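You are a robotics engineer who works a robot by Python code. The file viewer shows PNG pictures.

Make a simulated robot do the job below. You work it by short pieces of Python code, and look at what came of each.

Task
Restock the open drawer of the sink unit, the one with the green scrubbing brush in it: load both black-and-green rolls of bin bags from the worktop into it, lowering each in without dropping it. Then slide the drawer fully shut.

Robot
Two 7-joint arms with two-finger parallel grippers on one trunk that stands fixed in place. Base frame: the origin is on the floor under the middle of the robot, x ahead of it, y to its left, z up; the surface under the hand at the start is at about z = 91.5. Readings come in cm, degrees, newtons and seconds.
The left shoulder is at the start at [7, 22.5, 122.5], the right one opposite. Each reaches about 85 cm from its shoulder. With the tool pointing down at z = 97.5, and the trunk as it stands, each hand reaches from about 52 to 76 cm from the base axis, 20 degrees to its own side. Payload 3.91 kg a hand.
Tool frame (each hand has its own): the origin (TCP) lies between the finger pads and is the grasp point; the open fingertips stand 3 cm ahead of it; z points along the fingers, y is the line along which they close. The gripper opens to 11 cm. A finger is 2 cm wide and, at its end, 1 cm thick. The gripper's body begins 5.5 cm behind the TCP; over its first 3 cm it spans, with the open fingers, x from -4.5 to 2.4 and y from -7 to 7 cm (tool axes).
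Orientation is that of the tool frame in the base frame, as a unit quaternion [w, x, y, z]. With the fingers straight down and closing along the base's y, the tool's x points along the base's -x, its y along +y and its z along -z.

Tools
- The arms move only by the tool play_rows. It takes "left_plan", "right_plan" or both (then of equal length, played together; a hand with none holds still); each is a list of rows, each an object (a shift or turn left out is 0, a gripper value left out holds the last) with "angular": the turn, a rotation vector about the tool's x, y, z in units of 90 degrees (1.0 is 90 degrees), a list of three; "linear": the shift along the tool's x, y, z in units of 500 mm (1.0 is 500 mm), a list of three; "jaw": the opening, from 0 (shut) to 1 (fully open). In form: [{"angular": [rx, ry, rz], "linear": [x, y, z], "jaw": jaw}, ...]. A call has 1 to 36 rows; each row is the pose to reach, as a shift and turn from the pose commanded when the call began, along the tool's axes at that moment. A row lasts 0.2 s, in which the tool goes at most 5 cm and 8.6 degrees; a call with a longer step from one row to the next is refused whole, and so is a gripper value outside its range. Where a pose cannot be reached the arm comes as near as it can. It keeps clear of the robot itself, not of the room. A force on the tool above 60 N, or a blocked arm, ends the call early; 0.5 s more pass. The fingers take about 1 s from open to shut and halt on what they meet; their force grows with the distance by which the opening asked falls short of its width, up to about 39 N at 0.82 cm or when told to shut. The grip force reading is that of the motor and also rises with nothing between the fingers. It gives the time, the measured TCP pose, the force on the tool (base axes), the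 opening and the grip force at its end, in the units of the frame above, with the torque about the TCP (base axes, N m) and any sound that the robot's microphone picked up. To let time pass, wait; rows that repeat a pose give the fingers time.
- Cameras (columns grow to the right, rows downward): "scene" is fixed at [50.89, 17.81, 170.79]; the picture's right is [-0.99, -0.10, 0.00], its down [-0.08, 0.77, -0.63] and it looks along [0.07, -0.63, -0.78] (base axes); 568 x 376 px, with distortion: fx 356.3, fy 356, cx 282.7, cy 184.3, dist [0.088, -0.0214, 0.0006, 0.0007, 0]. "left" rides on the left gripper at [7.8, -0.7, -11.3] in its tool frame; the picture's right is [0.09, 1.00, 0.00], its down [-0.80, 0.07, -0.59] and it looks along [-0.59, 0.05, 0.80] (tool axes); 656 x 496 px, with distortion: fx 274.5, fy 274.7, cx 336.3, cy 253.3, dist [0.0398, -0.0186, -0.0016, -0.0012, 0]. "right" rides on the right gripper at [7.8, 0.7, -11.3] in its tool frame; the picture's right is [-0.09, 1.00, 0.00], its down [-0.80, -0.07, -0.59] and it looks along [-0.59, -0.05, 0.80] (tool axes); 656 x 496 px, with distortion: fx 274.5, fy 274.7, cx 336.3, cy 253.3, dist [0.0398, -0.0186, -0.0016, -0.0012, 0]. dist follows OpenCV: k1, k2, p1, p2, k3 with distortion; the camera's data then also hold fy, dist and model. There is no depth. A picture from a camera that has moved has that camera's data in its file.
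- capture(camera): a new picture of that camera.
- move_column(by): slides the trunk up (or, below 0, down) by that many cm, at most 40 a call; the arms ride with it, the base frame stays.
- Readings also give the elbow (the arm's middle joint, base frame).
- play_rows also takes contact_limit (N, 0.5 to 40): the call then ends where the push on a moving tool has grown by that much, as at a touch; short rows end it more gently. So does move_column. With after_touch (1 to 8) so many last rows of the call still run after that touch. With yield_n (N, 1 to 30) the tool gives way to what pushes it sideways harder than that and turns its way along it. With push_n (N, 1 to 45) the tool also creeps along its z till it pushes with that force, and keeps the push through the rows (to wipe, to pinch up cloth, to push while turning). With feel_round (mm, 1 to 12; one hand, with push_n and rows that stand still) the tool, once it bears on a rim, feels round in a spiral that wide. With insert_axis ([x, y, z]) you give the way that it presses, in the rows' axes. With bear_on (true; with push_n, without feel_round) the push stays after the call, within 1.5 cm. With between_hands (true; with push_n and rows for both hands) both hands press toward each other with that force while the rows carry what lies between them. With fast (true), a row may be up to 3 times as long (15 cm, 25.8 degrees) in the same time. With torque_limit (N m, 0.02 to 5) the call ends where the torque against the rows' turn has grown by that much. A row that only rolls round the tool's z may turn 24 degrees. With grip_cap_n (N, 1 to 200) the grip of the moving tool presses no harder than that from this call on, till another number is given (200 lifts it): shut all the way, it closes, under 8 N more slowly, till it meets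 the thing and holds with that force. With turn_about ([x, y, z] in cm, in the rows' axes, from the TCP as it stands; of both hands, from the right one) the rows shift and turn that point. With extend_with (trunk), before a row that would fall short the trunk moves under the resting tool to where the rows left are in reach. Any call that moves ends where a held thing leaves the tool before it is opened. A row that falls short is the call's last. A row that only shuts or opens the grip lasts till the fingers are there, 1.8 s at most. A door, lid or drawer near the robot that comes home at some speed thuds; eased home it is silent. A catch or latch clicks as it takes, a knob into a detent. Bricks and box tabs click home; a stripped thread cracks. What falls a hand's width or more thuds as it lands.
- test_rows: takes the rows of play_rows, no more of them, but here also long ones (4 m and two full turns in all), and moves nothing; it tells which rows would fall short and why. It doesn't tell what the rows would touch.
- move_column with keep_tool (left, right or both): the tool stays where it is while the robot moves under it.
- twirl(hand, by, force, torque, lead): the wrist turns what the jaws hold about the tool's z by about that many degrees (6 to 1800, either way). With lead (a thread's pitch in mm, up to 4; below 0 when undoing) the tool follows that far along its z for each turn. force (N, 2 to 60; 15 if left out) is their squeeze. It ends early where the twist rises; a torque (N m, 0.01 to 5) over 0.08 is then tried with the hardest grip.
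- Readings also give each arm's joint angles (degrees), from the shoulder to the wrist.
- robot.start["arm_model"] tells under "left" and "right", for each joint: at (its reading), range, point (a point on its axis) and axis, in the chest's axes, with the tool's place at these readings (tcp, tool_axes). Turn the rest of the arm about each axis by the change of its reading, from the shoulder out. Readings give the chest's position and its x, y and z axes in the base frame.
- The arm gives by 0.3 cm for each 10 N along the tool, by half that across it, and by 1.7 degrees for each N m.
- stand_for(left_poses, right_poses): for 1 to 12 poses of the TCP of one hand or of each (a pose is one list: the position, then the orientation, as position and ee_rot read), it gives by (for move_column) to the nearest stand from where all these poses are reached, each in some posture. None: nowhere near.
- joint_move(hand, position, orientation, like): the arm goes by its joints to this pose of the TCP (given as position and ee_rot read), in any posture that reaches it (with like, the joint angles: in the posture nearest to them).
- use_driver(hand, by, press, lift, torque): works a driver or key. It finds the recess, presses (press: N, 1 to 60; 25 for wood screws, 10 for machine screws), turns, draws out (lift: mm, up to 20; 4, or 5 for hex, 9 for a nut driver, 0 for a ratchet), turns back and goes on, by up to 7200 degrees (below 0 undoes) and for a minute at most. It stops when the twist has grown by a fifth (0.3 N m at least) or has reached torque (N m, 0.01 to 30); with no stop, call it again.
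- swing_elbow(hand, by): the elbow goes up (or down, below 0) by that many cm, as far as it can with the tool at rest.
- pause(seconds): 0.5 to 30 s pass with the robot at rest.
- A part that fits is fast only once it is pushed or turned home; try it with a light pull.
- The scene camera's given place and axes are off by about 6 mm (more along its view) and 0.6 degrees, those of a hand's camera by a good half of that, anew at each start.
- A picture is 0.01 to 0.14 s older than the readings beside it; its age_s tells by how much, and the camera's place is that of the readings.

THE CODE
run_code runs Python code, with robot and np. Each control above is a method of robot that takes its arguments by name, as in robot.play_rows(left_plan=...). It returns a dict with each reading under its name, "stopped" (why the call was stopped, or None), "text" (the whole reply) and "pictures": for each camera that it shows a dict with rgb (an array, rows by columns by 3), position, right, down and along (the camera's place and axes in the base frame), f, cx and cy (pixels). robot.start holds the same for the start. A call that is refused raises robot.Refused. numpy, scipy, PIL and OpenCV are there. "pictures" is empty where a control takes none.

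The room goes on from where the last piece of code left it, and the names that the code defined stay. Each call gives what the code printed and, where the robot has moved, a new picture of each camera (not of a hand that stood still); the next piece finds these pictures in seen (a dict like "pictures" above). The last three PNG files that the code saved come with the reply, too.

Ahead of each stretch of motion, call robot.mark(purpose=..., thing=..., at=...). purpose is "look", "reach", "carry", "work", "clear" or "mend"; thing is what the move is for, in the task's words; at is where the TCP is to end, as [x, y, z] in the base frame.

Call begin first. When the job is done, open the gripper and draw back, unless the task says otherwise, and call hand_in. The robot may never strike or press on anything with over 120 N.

Request:
begin()

```text
The code runs in /workdir/runs/start0.
time: 0.0
left_position: [43.79, -6.73, 125.51]
left_ee_rot: [0.001, -0.001, 1.0, 0.001]
left_ft_force: [-0.7, 0.0, -0.9]
left_wrist_torque: [-0.02, -0.01, -0.02]
left_opening: 11.0
left_finger_force: 0.1
left_joint angles: [163.9, -9.3, -137.3, 84.9, -18.4, 76.3, -154.6]
left_elbow: [16.42, 16.14, 150.19]
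right_position: [38.81, -40.2, 117.24]
right_ee_rot: [0.001, -0.001, 1.0, 0.002]
right_ft_force: [0.3, -0.1, 0.1]
right_wrist_torque: [0.0, 0.0, 0.0]
right_opening: 10.98
right_finger_force: 0.0
right_joint angles: [1.5, 137.3, 5.3, 110.8, -74.8, 45.8, 119.0]
right_elbow: [8.21, -42.74, 144.82]
trunk travel left (down, up): [-72.0, 22.0]
chest position: [0.44, -0.35, 123.03]
chest axes: [[1.0, 0.0, -0.003], [0.0, 1.0, 0.002], [0.003, -0.002, 1.0]]
at 0 s; pictures: scene, right, left
```

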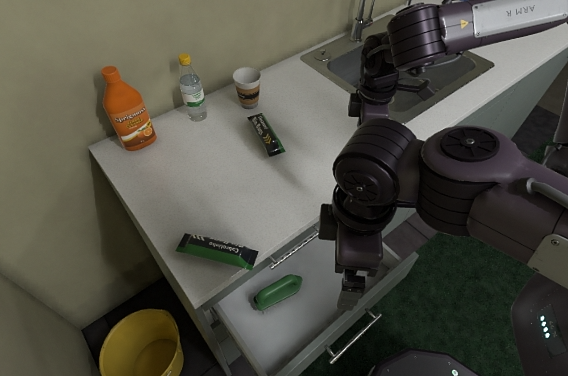

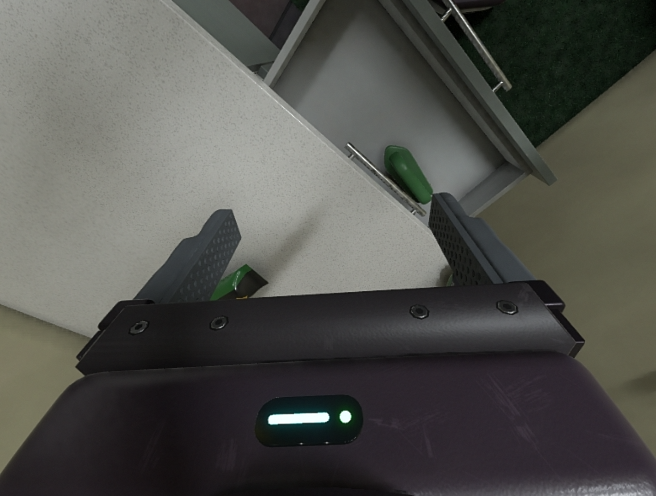

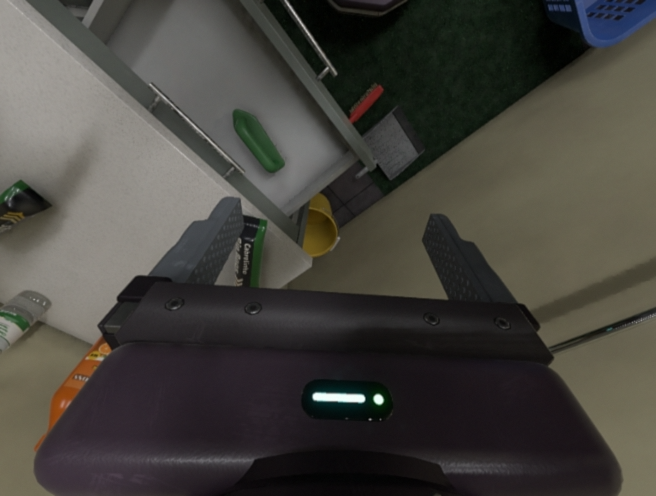

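```python
import cv2, json
from PIL import Image
from scipy.spatial.transform import Rotation as Rot
S=robot.start
print(S.keys())
for k,p in S['pictures'].items():
    print(k,{kk:(vv if kk!='rgb' else vv.shape) for kk,vv in p.items()})
print(S['arm_model'])
P0=S['pictures']
def up(p,name,s=2,box=None):
    im=p['rgb']
    if box: im=im[box[1]:box[3],box[0]:box[2]]
    Image.fromarray(im).resize((im.shape[1]*s,im.shape[0]*s),Image.BICUBIC).save(name)
up(P0['scene'],'s.png',3)
up(P0['left'],'l.png',2)
up(P0['right'],'r.png',2)
```

```text
dict_keys(['stopped', 'text', 'time', 'left_position', 'left_ee_rot', 'left_ft_force', 'left_wrist_torque', 'left_opening', 'left_finger_force', 'left_joint angles', 'left_elbow', 'right_position', 'right_ee_rot', 'right_ft_force', 'right_wrist_torque', 'right_opening', 'right_finger_force', 'right_joint angles', 'right_elbow', 'trunk travel left (down, up)', 'chest position', 'chest axes', 'pictures', 'arm_model'])
scene {'position': array([ 50.89,  17.81, 170.79]), 'right': array([-0.9945, -0.1047,  0.    ]), 'down': array([-0.0812,  0.7713, -0.6313]), 'along': array([ 0.0661, -0.6278, -0.7755]), 'f': 356.3, 'cx': 282.7, 'cy': 184.3, 'fy': 356.0, 'dist': array([ 0.088 , -0.0214,  0.0006,  0.0007,  0.    ]), 'model': 'radial', 'age_s': 0.028, 'rgb': (376, 568, 3)}
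right {'position': array([ 31.05, -39.48, 128.48]), 'right': array([0.088 , 0.9961, 0.0016]), 'down': array([ 0.8007, -0.0717,  0.5947]), 'along': array([ 0.5925, -0.0511, -0.8039]), 'f': 274.5, 'cx': 336.3, 'cy': 253.3, 'fy': 274.7, 'dist': array([ 0.0398, -0.0186, -0.0016, -0.0012,  0.    ]), 'model': 'radial', 'age_s': 0.039, 'rgb': (496, 656, 3)}
left {'position': array([ 36.01,  -7.57, 136.69]), 'right': array([-0.0865,  0.9962,  0.001 ]), 'down': array([0.8021, 0.0691, 0.5932]), 'along': array([ 0.5909,  0.0522, -0.8051]), 'f': 274.5, 'cx': 336.3, 'cy': 253.3, 'fy': 274.7, 'dist': array([ 0.0398, -0.0186, -0.0016, -0.0012,  0.    ]), 'model': 'radial', 'age_s': 0.04, 'rgb': (496, 656, 3)}
{'left': {'at': [163.89, -9.32, -137.29, 84.87, -18.42, 76.26, -154.59], 'range': [[-66.0, 170.0], [-23.0, 147.0], [-147.0, 147.0], [2.0, 144.0], [-84.0, 84.0], [-115.0, 115.0], [-172.0, 172.0]], 'point': [[6.63, 15.75, -0.49], [6.63, 22.75, -0.51], [9.07, 21.31, 8.04], [16.12, 16.61, 27.36], [36.43, -3.02, 23.03], [43.02, -6.15, 21.3], [43.05, -6.16, 15.8]], 'axis': [[0.0, -1.0, 0.002], [-0.9615, 0.0006, 0.2747], [-0.271, 0.16, -0.9492], [0.6849, 0.7249, -0.0734], [-0.2094, 0.0994, -0.9728], [0.4293, 0.9032, -0.0001], [-0.0052, 0.0026, 1.0]], 'slides': [False, False, False, False, False, False, False], 'tcp': [43.12, -6.2, 2.3], 'tool_axes': [[-1.0, 0.0002, -0.0052], [0.0002, 1.0, -0.0026], [0.0052, -0.0026, -1.0]]}, 'right': {'at': [1.5, 137.3, 5.28, 110.84, -74.81, 45.82, 118.98], 'range': [[-66.0, 170.0], [-23.0, 147.0], [-147.0, 147.0], [2.0, 144.0], [-84.0, 84.0], [-115.0, 115.0], [-172.0, 172.0]], 'point': [[6.63, -15.25, -0.43], [6.63, -22.25, -0.42], [6.44, -28.34, 6.21], [7.98, -42.42, 21.85], [35.32, -34.97, 18.26], [37.97, -39.68, 13.06], [38.01, -39.68, 7.56]], 'axis':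 [[0.0, -1.0, 0.002], [-0.9996, -0.0001, -0.0292], [-0.0215, -0.6767, 0.7359], [-0.1117, 0.7331, 0.6709], [0.3333, -0.6083, 0.7203], [0.8742, 0.4856, 0.0056], [0.007, -0.0012, -1.0]], 'slides': [False, False, False, False, False, False, False], 'tcp': [38.11, -39.7, -5.94], 'tool_axes': [[-1.0, -0.0012, -0.007], [-0.0012, 1.0, -0.0012], [0.007, -0.0012, -1.0]]}}
at 0 s; pictures: s.png, l.png, r.png
```

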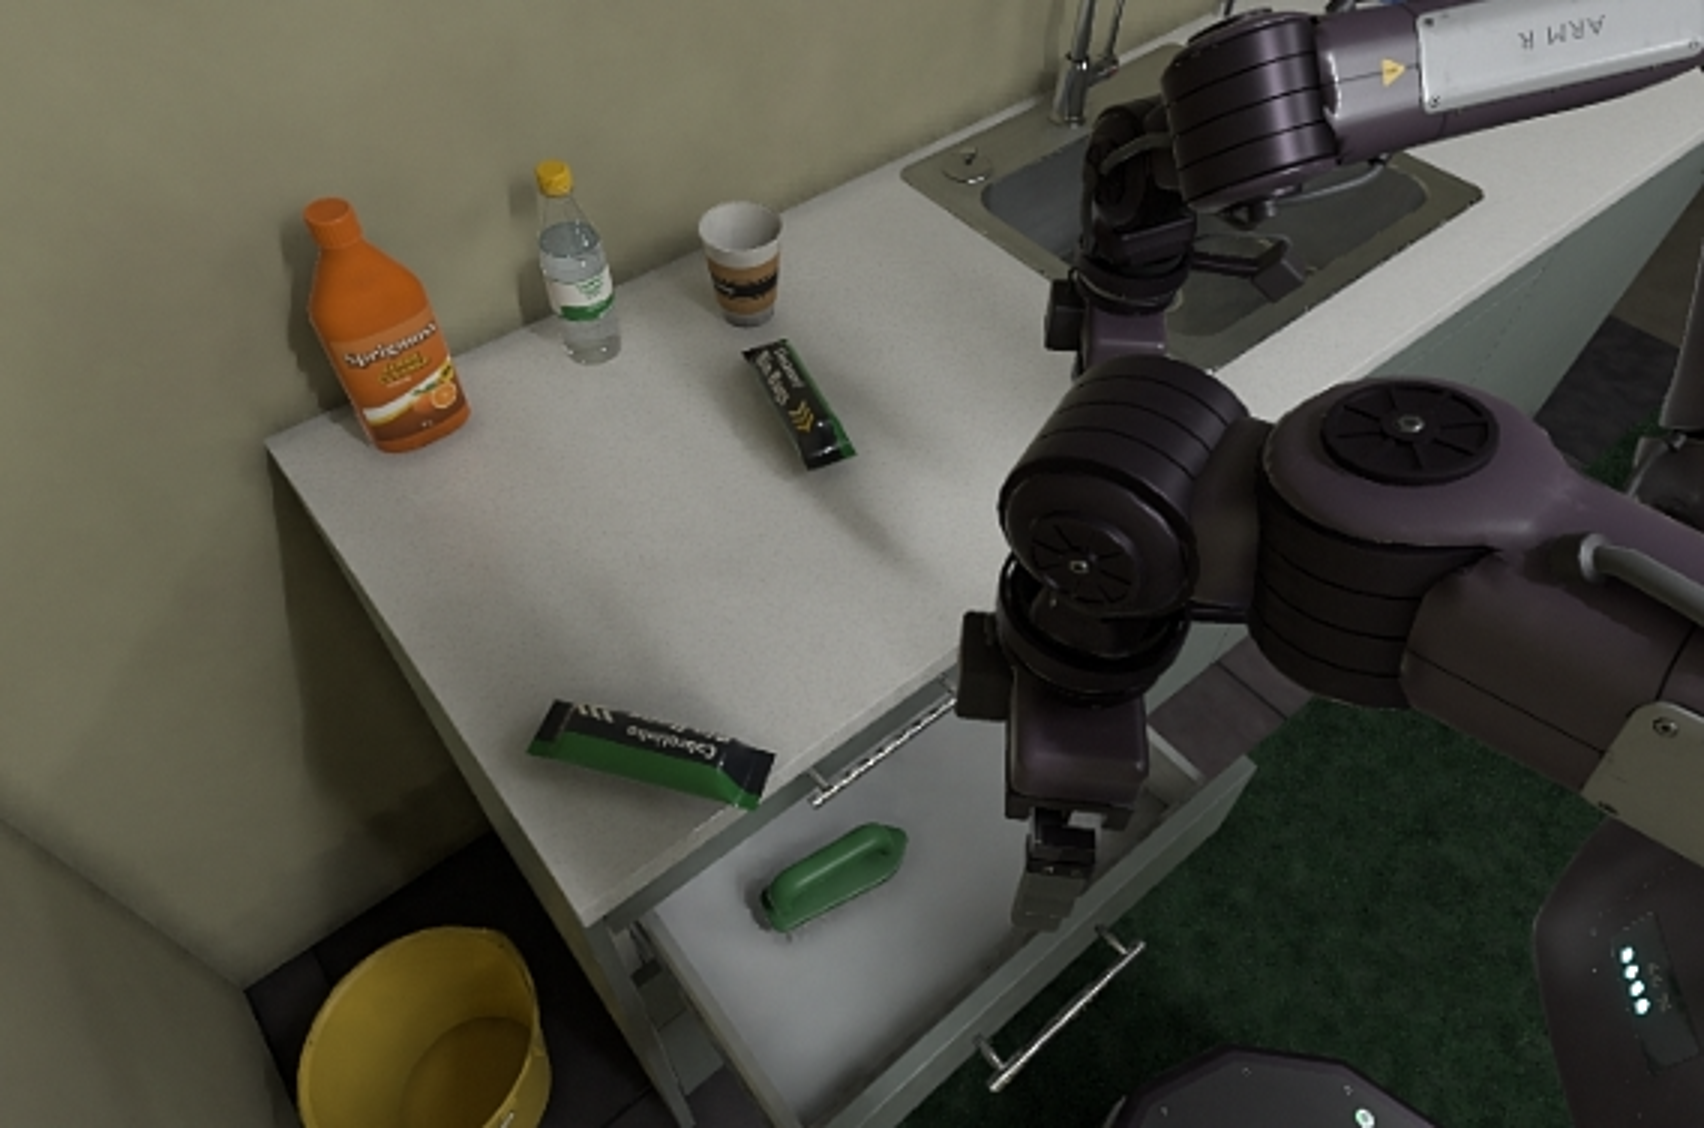

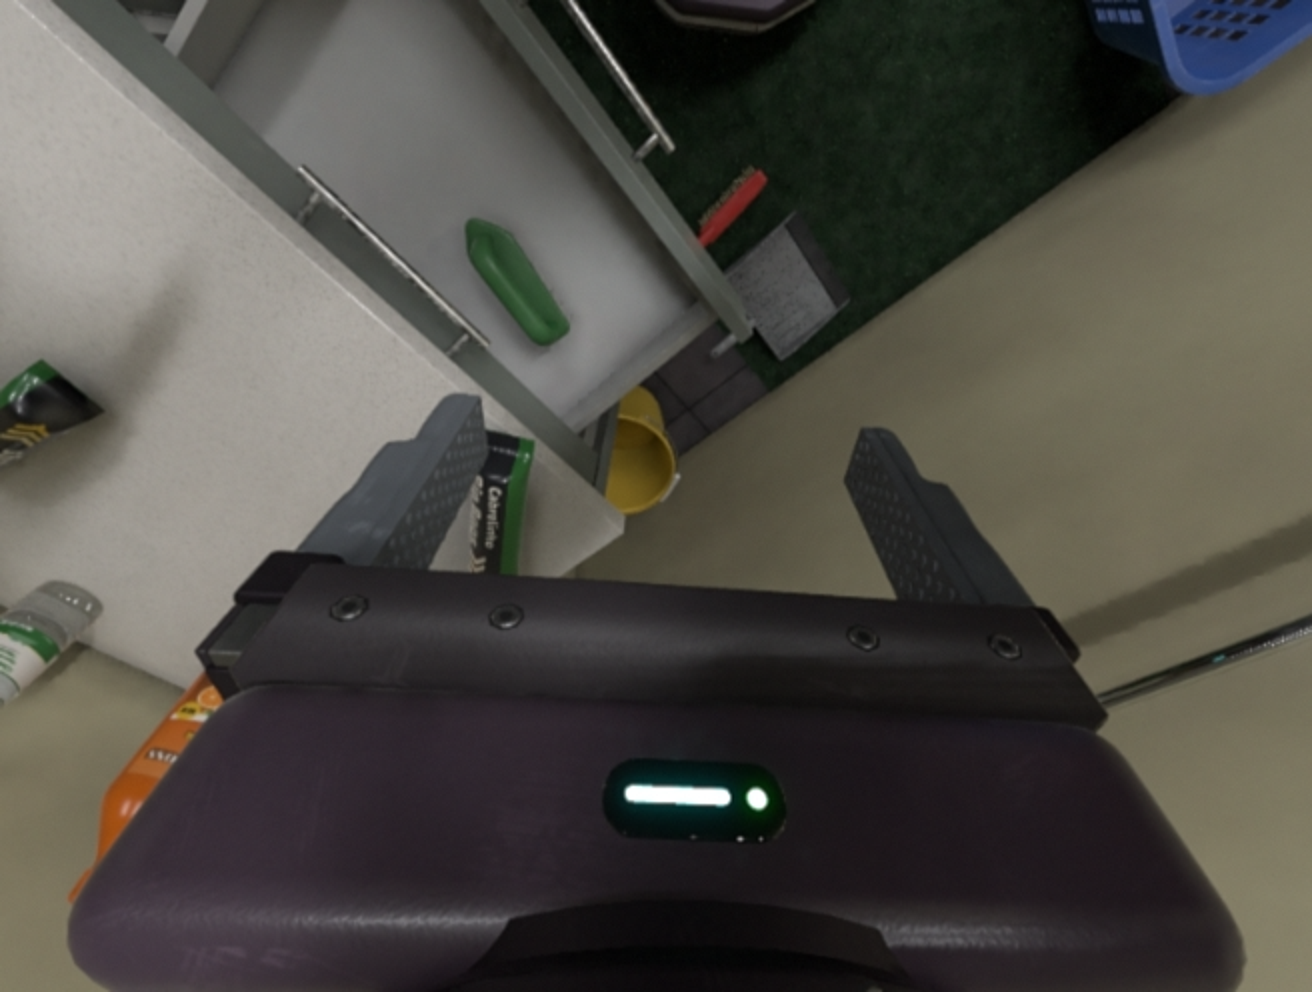

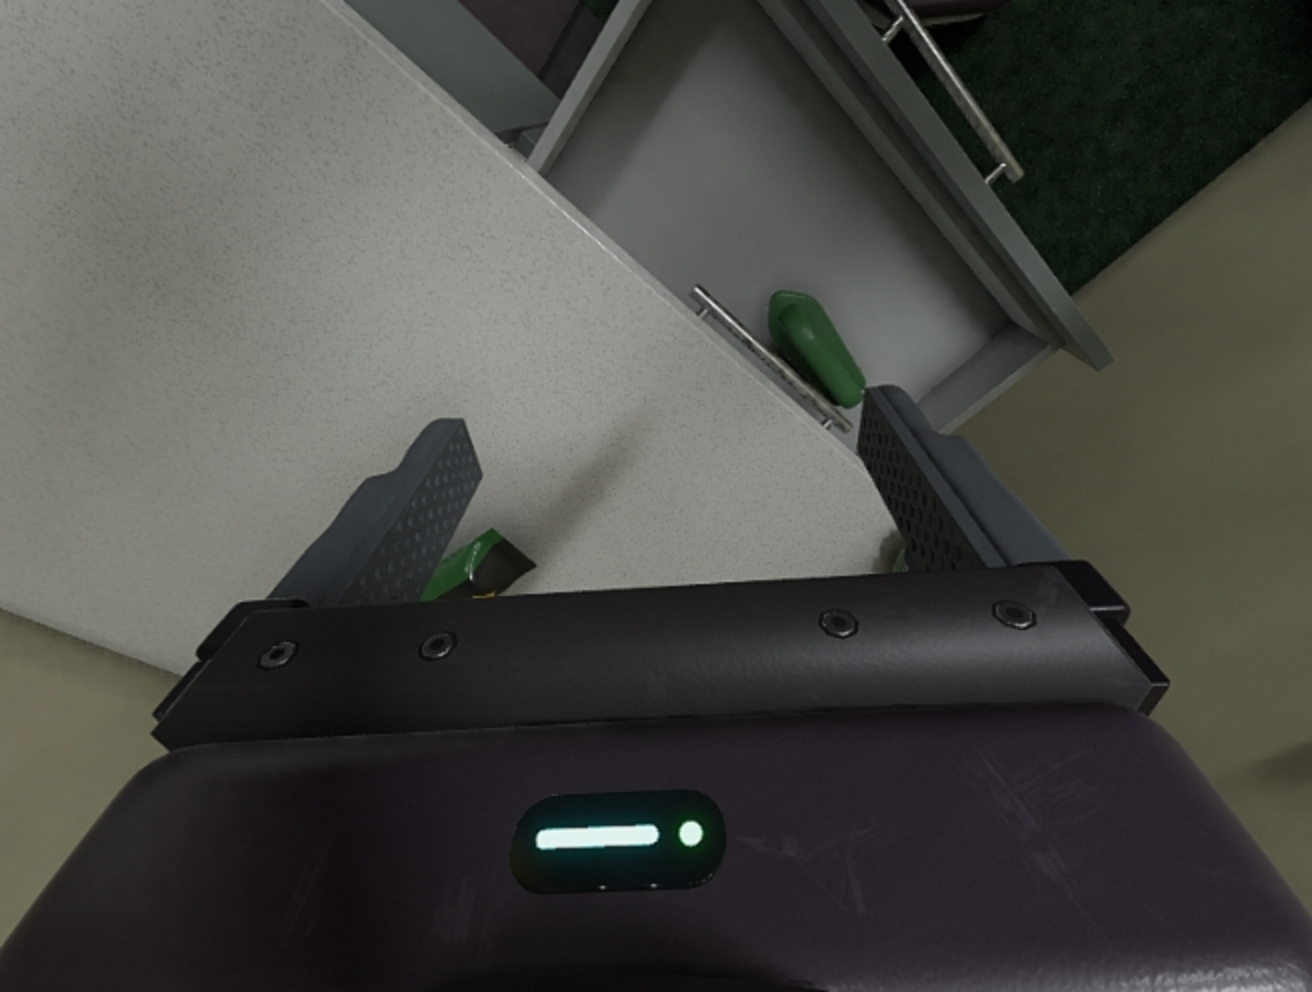

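```python
def ray(p,uv):
    K=np.array([[p['f'],0,p['cx']],[0,p.get('fy',p['f']),p['cy']],[0,0,1.]])
    x=cv2.undistortPoints(np.array([[uv]],float),K,np.array(p['dist'],float))[0,0]
    d=x[0]*np.array(p['right'])+x[1]*np.array(p['down'])+np.array(p['along'])
    return np.array(p['position'],float),d/np.linalg.norm(d)
def onz(p,uv,z):
    o,d=ray(p,uv); return o+d*(z-o[2])/d[2]
def tri(*obs):
    A=np.zeros((3,3));b=np.zeros(3);rs=[]
    for p,uv in obs:
        o,d=ray(p,uv);M=np.eye(3)-np.outer(d,d);A+=M;b+=M@o;rs.append((o,M))
    X=np.linalg.solve(A,b)
    return X.round(2),[round(float(np.linalg.norm(M@(X-o))),2) for o,M in rs]
def proj(p,X):
    X=np.atleast_2d(np.array(X,float))
    R=np.array([p['right'],p['down'],p['along']])
    Xc=(X-np.array(p['position']))@R.T
    K=np.array([[p['f'],0,p['cx']],[0,p.get('fy',p['f']),p['cy']],[0,0,1.]])
    return cv2.projectPoints(Xc,np.zeros(3),np.zeros(3),K,np.array(p['dist'],float))[0][:,0]
sc,lc,rc=P0['scene'],P0['left'],P0['right']
def s3(u,v): return (sc,((u+.5)/3-.5,(v+.5)/3-.5))
def l2(u,v): return (lc,((u+.5)/2-.5,(v+.5)/2-.5))
def r2(u,v): return (rc,((u+.5)/2-.5,(v+.5)/2-.5))
print('worktop corner',tri(s3(586,922),l2(624,518)))
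print('top handle end A',tri(s3(812,802),l2(488,343),r2(850,429)))
print('top handle end B',tri(l2(302,168),r2(696,288)))
print('drawer handle end A',tri(s3(994,1088),l2(670,150),r2(1018,178)))
print('brush tip',tri(s3(903,832),l2(472,220),r2(778,293)))
print('brush tail',tri(s3(772,915),l2(555,338),r2(855,398)))
print('front top corner A',tri(l2(752,332),r2(1113,360)))
print('roll2 corner a',tri(s3(857,455),l2(43,361),r2(494,529)))
print('roll2 corner b',tri(s3(808,470),l2(104,411),r2(537,566)))
print('roll1 corner a',tri(s3(757,808),l2(534,440)))
for n,uv in dict(c1=(586,922),c2=(266,441),e=(950,650),e2=(1690,140),r1a=(529,752),r1b=(555,700),r1c=(775,754),r1d=(757,808),r2a=(742,351),r2b=(785,339),r2c=(857,455),r2d=(808,470)).items():
    print(n,onz(*s3(*uv),91.5).round(1),onz(*s3(*uv),93.5).round(1))
for uv in [(20,0),(300,243),(624,518)]: print(onz(*l2(*uv),91.5).round(1))
for uv in [(325,0),(600,243),(855,468)]: print(onz(*r2(*uv),91.5).round(1))
up(sc,'s1.png',8,(160,200,330,330))
up(sc,'s2.png',10,(220,90,320,180))
up(sc,'s3.png',6,(190,200,440,376))
```

```text
worktop corner (array([ 73.94, -10.13,  88.22]), [0.5, 0.5])
top handle end A (array([ 58.17, -24.88,  81.34]), [0.83, 0.6, 0.26])
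top handle end B (array([ 43.91, -38.63,  80.79]), [0.04, 0.04])
drawer handle end A (array([40.63, -7.38, 67.29]), [0.21, 0.04, 0.18])
brush tip (array([ 49.61, -29.71,  66.29]), [1.01, 0.5, 0.55])
brush tail (array([ 62.07, -20.24,  67.01]), [0.39, 0.36, 0.23])
front top corner A (array([56.62,  3.33, 73.99]), [0.12, 0.12])
roll2 corner a (array([ 57.83, -56.62,  93.64]), [0.64, 0.36, 0.29])
roll2 corner b (array([ 62.36, -54.29,  93.35]), [0.71, 0.42, 0.33])
roll1 corner a (array([ 61.71, -18.21,  93.45]), [0.47, 0.47])
c1 [73.3 -9.5 91.5] [72.7 -8.8 93.5]
c2 [118.4 -55.   91.5] [116.7 -53.1  93.5]
e [ 47.6 -36.3  91.5] [ 47.6 -35.   93.5]
e2 [ -43.7 -127.    91.5] [ -41.4 -123.3   93.5]
r1a [ 81.7 -22.7  91.5] [ 80.9 -21.7  93.5]
r1b [ 81.  -27.7  91.5] [ 80.2 -26.6  93.5]
r1c [ 61.5 -24.5  91.5] [ 61.2 -23.4  93.5]
r1d [ 62.2 -19.6  91.5] [ 61.9 -18.7  93.5]
r2a [ 72.7 -74.5  91.5] [ 72.2 -72.1  93.5]
r2b [ 68.2 -77.   91.5] [ 67.8 -74.6  93.5]
r2c [ 58.2 -59.6  91.5] [ 58.  -57.6  93.5]
r2d [ 63.  -56.9  91.5] [ 62.7 -55.1  93.5]
[ 34.6 -47.4  91.5]
[ 47.3 -34.3  91.5]
[71.  -9.6 91.5]
[ 26.  -56.1  91.5]
[ 37.9 -44.5  91.5]
[ 55.8 -27.1  91.5]
at 0 s; pictures: s1.png, s2.png, s3.png
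```

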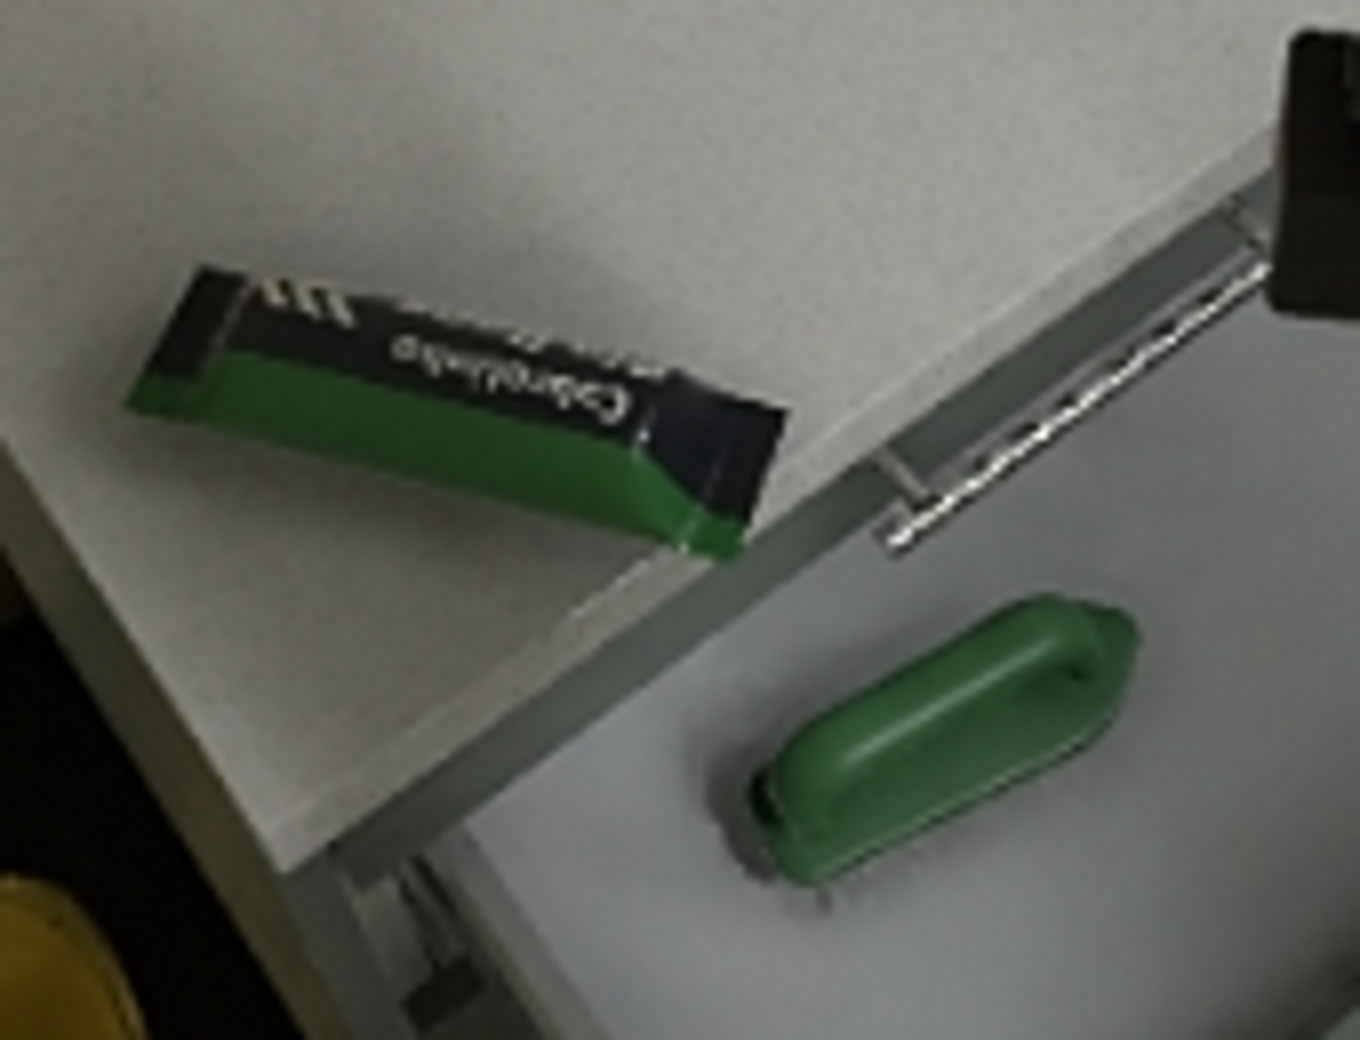

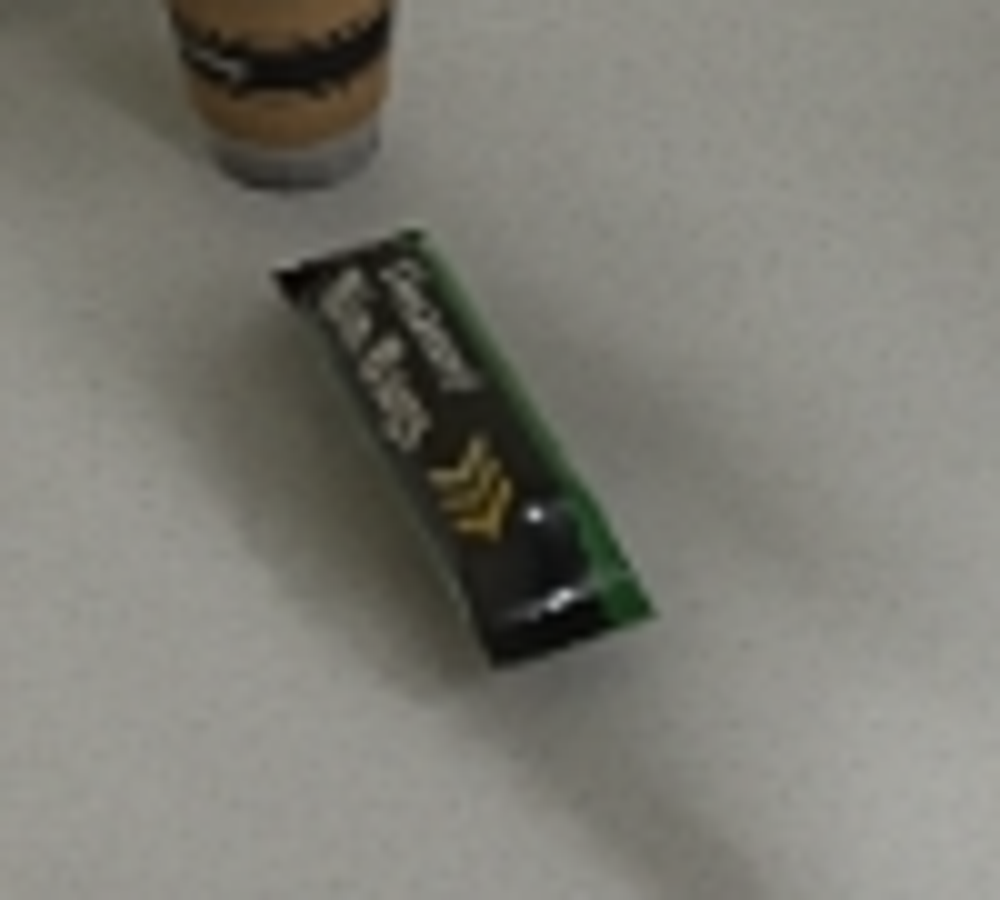

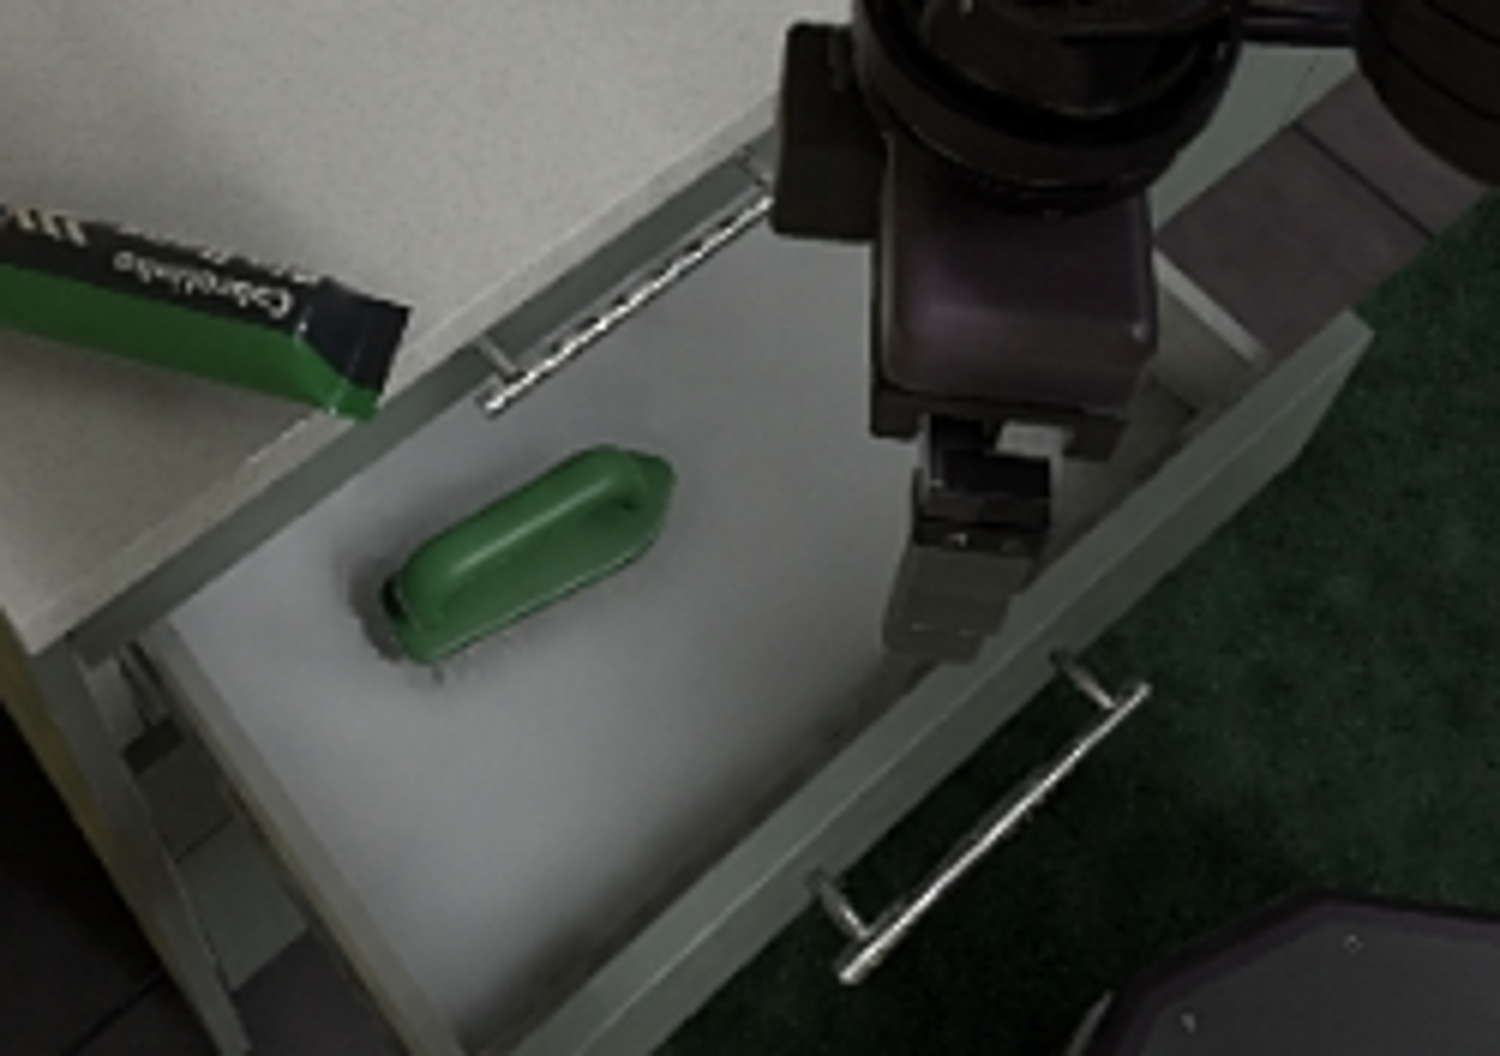

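```python
def upg(p,name,s,box,gam=0.7,pts=None,lines=None):
    im=p['rgb'][box[1]:box[3],box[0]:box[2]]
    im=(255*(im/255.)**gam).astype(np.uint8)
    im=np.array(Image.fromarray(im).resize((im.shape[1]*s,im.shape[0]*s),Image.BICUBIC))
    def T(X):
        q=proj(p,X); return np.round((q-np.array(box[:2])+.5)*s-.5).astype(int)
    if pts is not None:
        for q in T(pts): cv2.circle(im,tuple(int(a) for a in q),4,(255,0,0),1)
    if lines is not None:
        for a,b in lines:
            q=T(np.linspace(a,b,20)); cv2.polylines(im,[q.reshape(-1,1,2).astype(np.int32)],False,(255,0,0),1)
    Image.fromarray(im).save(name)
upg(rc,'a.png',4,(230,0,580,250))
upg(lc,'b.png',4,(50,0,400,290))
def un(X): X=np.array(X); return np.array([(X[0]+X[1])/2**.5,(X[1]-X[0])/2**.5,X[2]]).round(1)
def xy(u,n,z): return np.array([(u-n)/2**.5,(u+n)/2**.5,z])
print(un(onz(*l2(680,455),0)),un(onz(*l2(1180,98),0)))
```

```text
[ 84.3 -81.9   0. ] [85.3 45.6  0. ]
at 0 s; pictures: a.png, b.png
```

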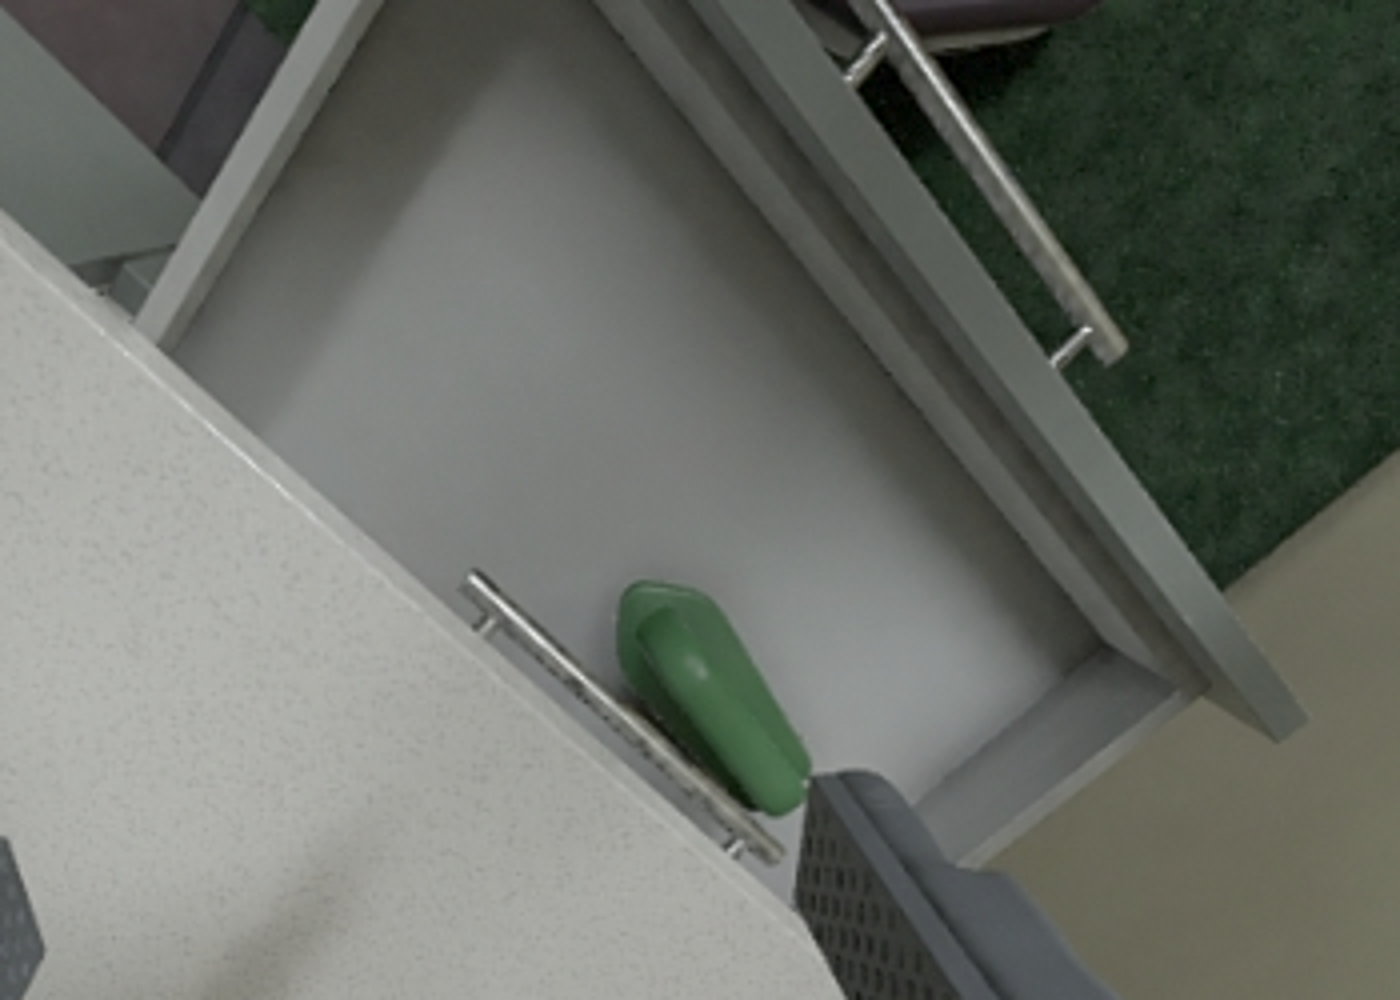

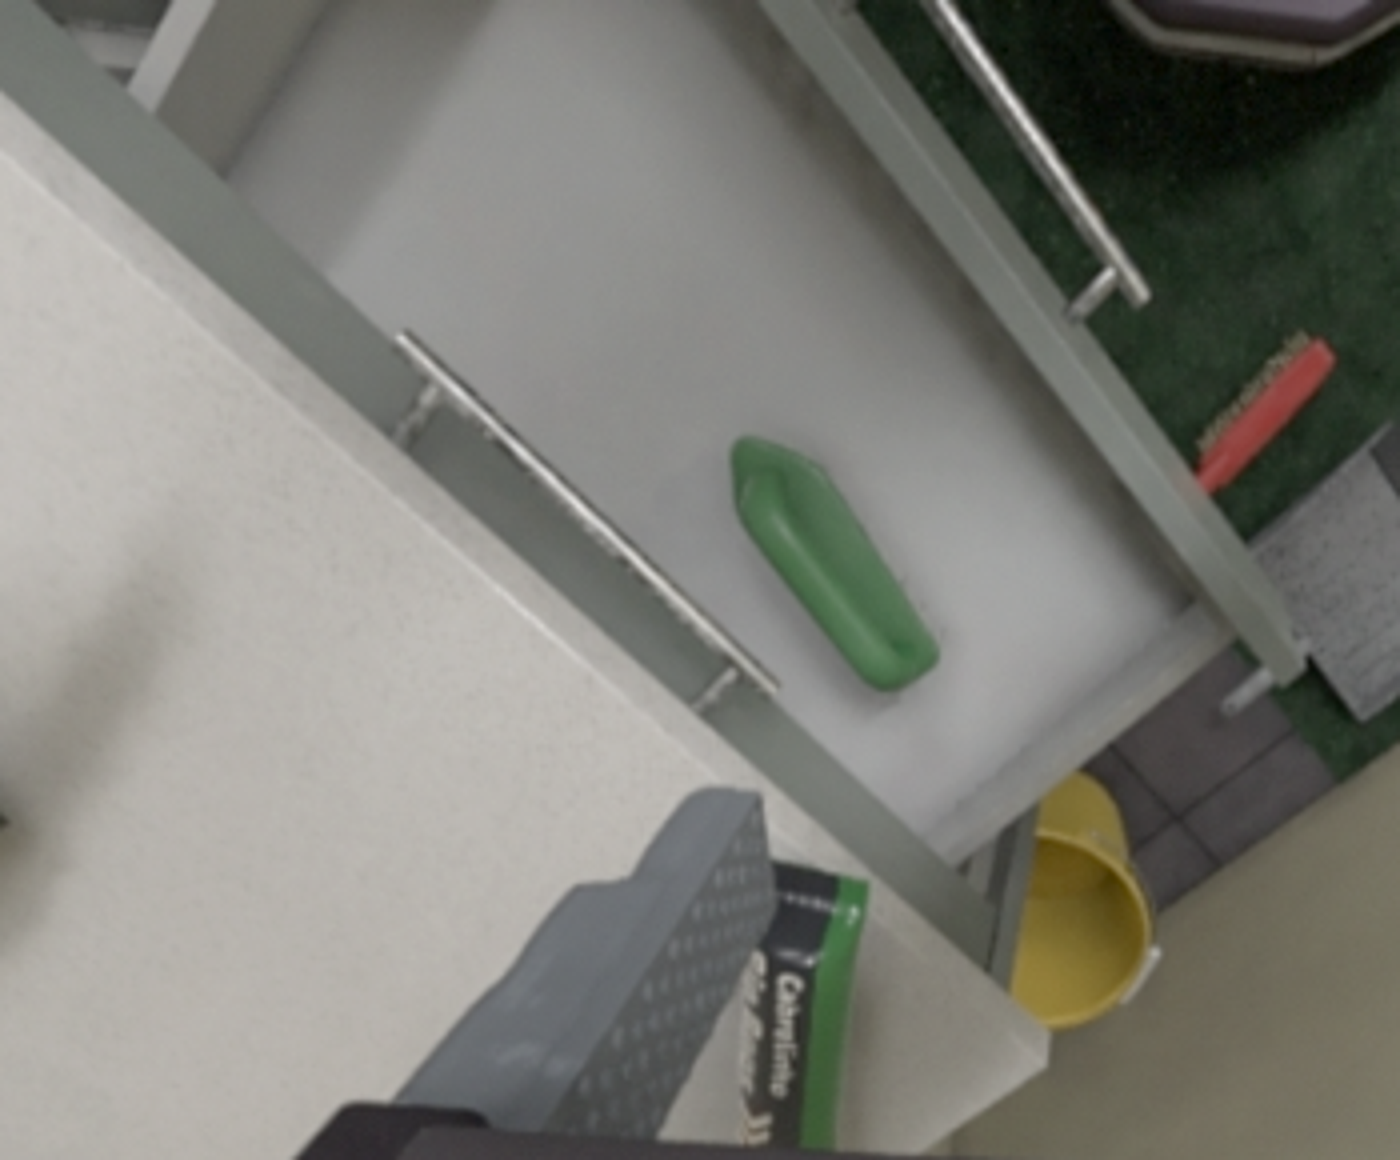

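```python
from scipy.optimize import least_squares
def Z(box,s): return lambda u,v:((u+.5)/s-.5+box[0],(v+.5)/s-.5+box[1])
ra=Z((230,0),4); lb=Z((50,0),4); z1=Z((160,200),8); z2=Z((220,90),10); z3=Z((190,200),6); S3=Z((0,0),3); D2=Z((0,0),2)
init=dict(yaw=45,nw=-58.2,uw=44.5,zw=91.5,nh=-58.5,zh=81,uA=23.5,uB=3.7,nd=-33.9,zd=67.3,nf=-37.7,nfi=-39.5,zf=74,ufA=42.4,ufB=-15,uiA=38,uiB=-11,zs=70,zb=62,ni=-41,nc=-62,zt=74.5,
 r1u=31,r1n=-56.5,rz=93.5,r2u=1,r2n=-81,r3u=5.7,r3n=-82.5)
names=list(init)
obsP=[('left',lb(1046,1064),('uw','nw','zw')),('scene',z1(285,872),('uw','nw','zw')),
('left',lb(776,689),('uA','nh','zh')),('right',ra(781,856),('uA','nh','zh')),('scene',z1(889,546),('uA','nh','zh')),
('left',lb(401,336),('uB','nh','zh')),('right',ra(467,578),('uB','nh','zh')),
('left',lb(1143,301),('uA','nd','zd')),('right',ra(1118,356),('uA','nd','zd')),('scene',z3(843,977),('uA','nd','zd')),('scene',z3(1146,685),('uB','nd','zd')),
('left',lb(1305,668),('ufA','nf','zf')),('right',ra(1309,719),('ufA','nf','zf')),
('left',lb(1281,687),('ufA','nfi','zf')),('right',ra(1279,744),('ufA','nfi','zf')),
('scene',z3(1374,333),('ufB','nf','zf')),('scene',z3(1350,309),('ufB','nfi','zf')),
('right',ra(1106,643),('uiA','ni','zb')),('right',ra(1176,688),('uiA','ni','zs')),
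('left',lb(869,881),('r1u','r1n','rz')),('scene',z1(738,561),('r1u','r1n','rz')),
('left',D2(43,360),('r2u','r2n','rz')),('right',D2(494,529),('r2u','r2n','rz')),('scene',z2(658,614),('r2u','r2n','rz')),
('left',D2(105,411),('r3u','r3n','rz')),('right',D2(537,566),('r3u','r3n','rz')),('scene',z2(494,670),('r3u','r3n','rz')),
]
obsL=[('left',lb(0,150),(None,'nw','zw')),('left',lb(550,633),(None,'nw','zw')),('right',ra(270,480),(None,'nw','zw')),('right',ra(100,327),(None,'nw','zw')),('scene',z1(600,597),(None,'nw','zw')),
('scene',S3(266,441),('uw',None,'zw')),
('right',ra(755,0),(None,'nf','zf')),('right',ra(690,0),(None,'nfi','zf')),('left',lb(757,0),(None,'nfi','zf')),('scene',z3(720,905),(None,'nf','zf')),('scene',z3(515,1050),(None,'nfi','zf')),
('right',ra(592,0),(None,'ni','zb')),('right',ra(915,805),('uiA',None,'zb')),('left',lb(1190,603),('uiA',None,'zb')),('left',lb(928,825),('uiA',None,'zb')),
('left',lb(228,175),('uiB',None,'zb')),('left',lb(332,0),('uiB',None,'zb')),('left',lb(153,112),('uiB',None,'zs')),('left',lb(215,0),('uiB',None,'zs')),
('right',ra(160,343),('uiB',None,'zs')),('right',ra(362,0),('uiB',None,'zs')),('right',ra(172,353),('uiB',None,'zb')),('right',ra(385,0),('uiB',None,'zb')),
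('scene',z3(1160,275),('uiB',None,'zs')),('scene',z3(1250,362),('uiB',None,'zs')),('scene',z3(1150,372),('uiB',None,'zb')),('scene',z3(1192,410),('uiB',None,'zb')),
('scene',z3(172,615),('uiA',None,'zs')),('scene',z3(465,1045),('uiA',None,'zs')),
('left',lb(228,180),(None,'nc','zt')),('left',lb(950,865),(None,'nc','zt')),('scene',z1(470,822),(None,'nc','zt')),('scene',z1(800,570),(None,'nc','zt')),
]
def adj(p,d):
    q=dict(p); R=Rot.from_rotvec(np.radians(d[3:])).as_matrix()
    q['position']=np.array(p['position'])+d[:3]
    for k in('right','down','along'): q[k]=R@np.array(p[k])
    return q
def unpack(x):
    v=dict(zip(names,x)); d=x[len(names):].reshape(3,6)
    return v,{k:adj(P0[k],d[i]) for i,k in enumerate(('scene','left','right'))},d
def res(x):
    v,C,d=unpack(x); Rz=Rot.from_euler('z',v['yaw'],degrees=True).as_matrix(); r=[]
    for c,uv,k in obsP: r+=list((proj(C[c],Rz@np.array([v[a] for a in k]))[0]-uv)/0.6)
    for c,uv,k in obsL:
        X=Rz@np.array([v[a] if a else 0 for a in k]); e=Rz[:,k.index(None)]
        o,dd=ray(C[c],uv); nn=np.cross(X-o,e); nn/=np.linalg.norm(nn); r.append(dd@nn*C[c]['f']/0.5)
    r+=list(d[0]/np.array([.5,.5,.6,.4,.4,.4]))+list(d[1]/.25)+list(d[2]/.25)
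    r.append((v['zw']-91.5)/.5)
    r.append((v['uA']+v['uB']-v['ufA']-v['ufB'])/.2); r.append((v['uA']+v['uB']-v['uiA']-v['uiB'])/.2)
    return np.array(r)
sol=least_squares(res,np.r_[[init[k] for k in names],np.zeros(18)],loss='soft_l1')
V,C,dcam=unpack(sol.x); sd=np.sqrt(np.diag(np.linalg.inv(sol.jac.T@sol.jac)))
print({k:(round(V[k],2),round(s,2)) for k,s in zip(names,sd)}); print(dcam.round(2)); print(sol.fun.round(1))
for nm,zz,pts in (('roll1',z1,[(124,408),(203,265),(791,410),(738,561)]),('roll2',z2,[(272,272),(422,229),(658,614),(494,670)])):
    Q=np.array([onz(C['scene'],zz(*a),V['rz']) for a in pts]); ax=(Q[0]+Q[1]-Q[2]-Q[3])/2
    print(nm,Q.round(1),Q.mean(0).round(2),np.linalg.norm(ax),np.degrees(np.arctan2(ax[1],ax[0])),np.linalg.norm(Q[0]-Q[1]),np.linalg.norm(Q[2]-Q[3]))
```

```text
{'yaw': (np.float64(44.91), np.float64(0.2)), 'nw': (np.float64(-58.53), np.float64(0.3)), 'uw': (np.float64(44.96), np.float64(0.42)), 'zw': (np.float64(91.4), np.float64(0.38)), 'nh': (np.float64(-58.86), np.float64(0.35)), 'zh': (np.float64(80.46), np.float64(0.52)), 'uA': (np.float64(23.54), np.float64(0.32)), 'uB': (np.float64(3.37), np.float64(0.32)), 'nd': (np.float64(-33.87), np.float64(0.31)), 'zd': (np.float64(65.92), np.float64(0.73)), 'nf': (np.float64(-37.9), np.float64(0.31)), 'nfi': (np.float64(-39.51), np.float64(0.31)), 'zf': (np.float64(72.37), np.float64(0.77)), 'ufA': (np.float64(43.15), np.float64(0.45)), 'ufB': (np.float64(-16.24), np.float64(0.53)), 'uiA': (np.float64(38.52), np.float64(0.4)), 'uiB': (np.float64(-11.82), np.float64(0.43)), 'zs': (np.float64(69.55), np.float64(0.72)), 'zb': (np.float64(61.71), np.float64(0.81)), 'ni': (np.float64(-40.83), np.float64(0.35)), 'nc': (np.float64(-63.54), np.float64(1.31)), 'zt': (np.float64(71.91), np.float64(2.73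)), 'r1u': (np.float64(30.92), np.float64(0.32)), 'r1n': (np.float64(-56.19), np.float64(0.32)), 'rz': (np.float64(93.4), np.float64(0.42)), 'r2u': (np.float64(0.78), np.float64(0.33)), 'r2n': (np.float64(-81.04), np.float64(0.5)), 'r3u': (np.float64(5.72), np.float64(0.31)), 'r3n': (np.float64(-82.27), np.float64(0.5))}
[[-0.01  0.06 -0.45  0.13  0.25  0.01]
 [-0.1  -0.01  0.37 -0.08 -0.    0.04]
 [ 0.11 -0.   -0.14 -0.53  0.14 -0.12]]
[ 0.2  0.1 -1.5 -7.9  0.1  0.6 -0.7  0.2  0.6  0.5 -0.1 -0.4  0.2  0.
  0.1 -0.4 -0.  -0.3 -0.4 -0.5  0.1 -0.  -0.4  0.6 -0.6  0.8  0.4 -0.1
 -1.1 -0.1 -0.1 -0.6 -0.8 -0.3  0.2 -0.7  0.7  0.2 -0.3 -0.2 -0.3  0.4
  0.3 -0.2 -0.6 -0.1 -0.6  0.7 -0.4  0.1  0.6  0.5  0.7 -0.1 -0.1  0.4
  0.7 -0.8  1.3  0.5  2.4  1.9 -0.3  2.8  0.1 -2.4  1.6 -0.5 -0.3  0.1
  0.7 -0.4 -0.  -0.5  0.2 -1.3  0.1 -1.1  0.4  0.7  0.4 -0.3 -0.1 -0.7
  0.7 -0.9  0.9 -0.   0.1 -0.8  0.3  0.6  0.  -0.4 -0.1  1.5 -0.3 -0.
  0.2  0.4 -0.  -0.5 -2.1  0.6 -0.5 -0.2  0.   1.1]
roll1 [[ 80.5 -21.   93.4]
 [ 79.6 -26.1  93.4]
 [ 60.7 -23.   93.4]
 [ 61.5 -18.   93.4]] [ 70.61 -22.04  93.4 ] 19.182172841849113 -9.204211437372777 5.137422179463245 5.0282626920999105
roll2 [[ 71.8 -71.1  93.4]
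 [ 67.2 -73.8  93.4]
 [ 57.7 -57.   93.4]
 [ 62.3 -54.2  93.4]] [ 64.72 -64.02  93.4 ] 19.332927872536732 -60.510128329279354 5.291632518790392 5.399032133743347
at 0 s; pictures: none, as the robot has not moved
```

```python
YAW=V['yaw']; RZ=Rot.from_euler('z',YAW,degrees=True)
def xy(u,n,z): return RZ.apply([u,n,z])
def un(X): return RZ.inv().apply(np.array(X,float)).round(2)
print('brush edge',un(tri((C['right'],ra(703,595)),(C['left'],lb(820,465)),(C['scene'],z1(1115,705)))[0]),un(tri((C['right'],ra(810,770)),(C['left'],lb(938,655)),(C['scene'],z1(812,882)))[0]))
R0=Rot.from_matrix(np.diag([-1.,1,-1]))
def ori(yaw,tilt=0,side=0): return Rot.from_euler('z',yaw,degrees=True)*Rot.from_euler('x',-side,degrees=True)*Rot.from_euler('y',-tilt,degrees=True)*R0
def q2R(q): return Rot.from_quat([q[1],q[2],q[3],q[0]])
def R2q(R): q=R.as_quat(); return [q[3],q[0],q[1],q[2]]
last=S
def cur(h): return np.array(last[h+'_position'],float),q2R(last[h+'_ee_rot'])
def rows_of(h,poses,base=None):
    p0,Rb=base or cur(h); out=[]
    for p,R,j in poses:
        r={'linear':[float(a) for a in Rb.inv().apply(np.array(p,float)-p0)/50],'angular':[float(a) for a in (Rb.inv()*R).as_rotvec(degrees=True)/90]}
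        if j is not None: r['jaw']=float(j)
        out.append(r)
    return out
def grasp_pose(c,yaw,tilt,ahead=1.8):
    R=ori(yaw,tilt); return np.array(c)-R.apply([0,0,ahead]),R
c1=np.array([70.61,-22.04,93.4]); c2=np.array([64.72,-64.02,93.4])
for t in (15,20,25,30,35):
    p,R=grasp_pose(c2,-60.5,t)
    print('roll2',t,robot.stand_for(right_poses=[list(p)+R2q(R)])['text'])
    print(robot.test_rows(right_plan=rows_of('right',[(p-R.apply([0,0,9]),R,None),(p,R,None)]))['text'])
for t in (0,5,10,15):
    p,R=grasp_pose(c1,-9.2,t)
    print('roll1',t,robot.stand_for(right_poses=[list(p)+R2q(R)])['text'])
print(robot.test_rows(left_plan=rows_of('left',[([42,5,125.5],ori(0),None),([40,16,125.5],ori(0),None)]))['text'])
print(un(ori(YAW,0,55).apply([0,0,1])))
```

```text
brush edge [ 17.04 -54.    65.46] [ 29.61 -56.53  65.18]
roll2 15 by: None
right hand would fall short: row 1, 2 (row 1: joint 1, 2 at its end (1 is at the shoulder); short by 2.3 cm and 4.0 degrees; the last pose is in reach with the trunk moved by -5.0 cm; with extend_with the robot looks for a place from which the rows are in reach)
roll2 20 by: None
right hand would fall short: row 2 (row 2: joint 1, 2 at its end (1 is at the shoulder); short by 9.1 cm and 0.0 degrees; another posture of the arm reaches the last pose; with extend_with the robot looks for a place from which the rows are in reach)
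roll2 25 by: None
right hand would fall short: row 2 (row 2: joint 1, 2, 7 at its end (1 is at the shoulder); short by 6.1 cm and 0.0 degrees; another posture of the arm reaches the last pose; with extend_with the robot looks for a place from which the rows are in reach)
roll2 30 by: -10.0
right hand would fall short: row 2 (row 2: joint 1, 7 at its end (1 is at the shoulder); short by 4.7 cm and 0.0 degrees; another posture of the arm reaches the last pose; with extend_with the robot looks for a place from which the rows are in reach)
roll2 35 by: -10.0
right hand would fall short: row 2 (row 2: joint 1, 7 at its end (1 is at the shoulder); short by 4.2 cm and 0.0 degrees; another posture of the arm reaches the last pose; with extend_with the robot looks for a place from which the rows are in reach)
roll1 0 by: None
roll1 5 by: 0.0
roll1 10 by: -10.0
roll1 15 by: -10.0
left hand would fall short: row 1, 2 (row 1: joint 1, 7 at its end (1 is at the shoulder); short by 1.6 cm and 0.0 degrees; another posture of the arm reaches the last pose; with extend_with the robot looks for a place from which the rows are in reach)
[-0.   -0.82 -0.57]
at 0 s; pictures: scene
```

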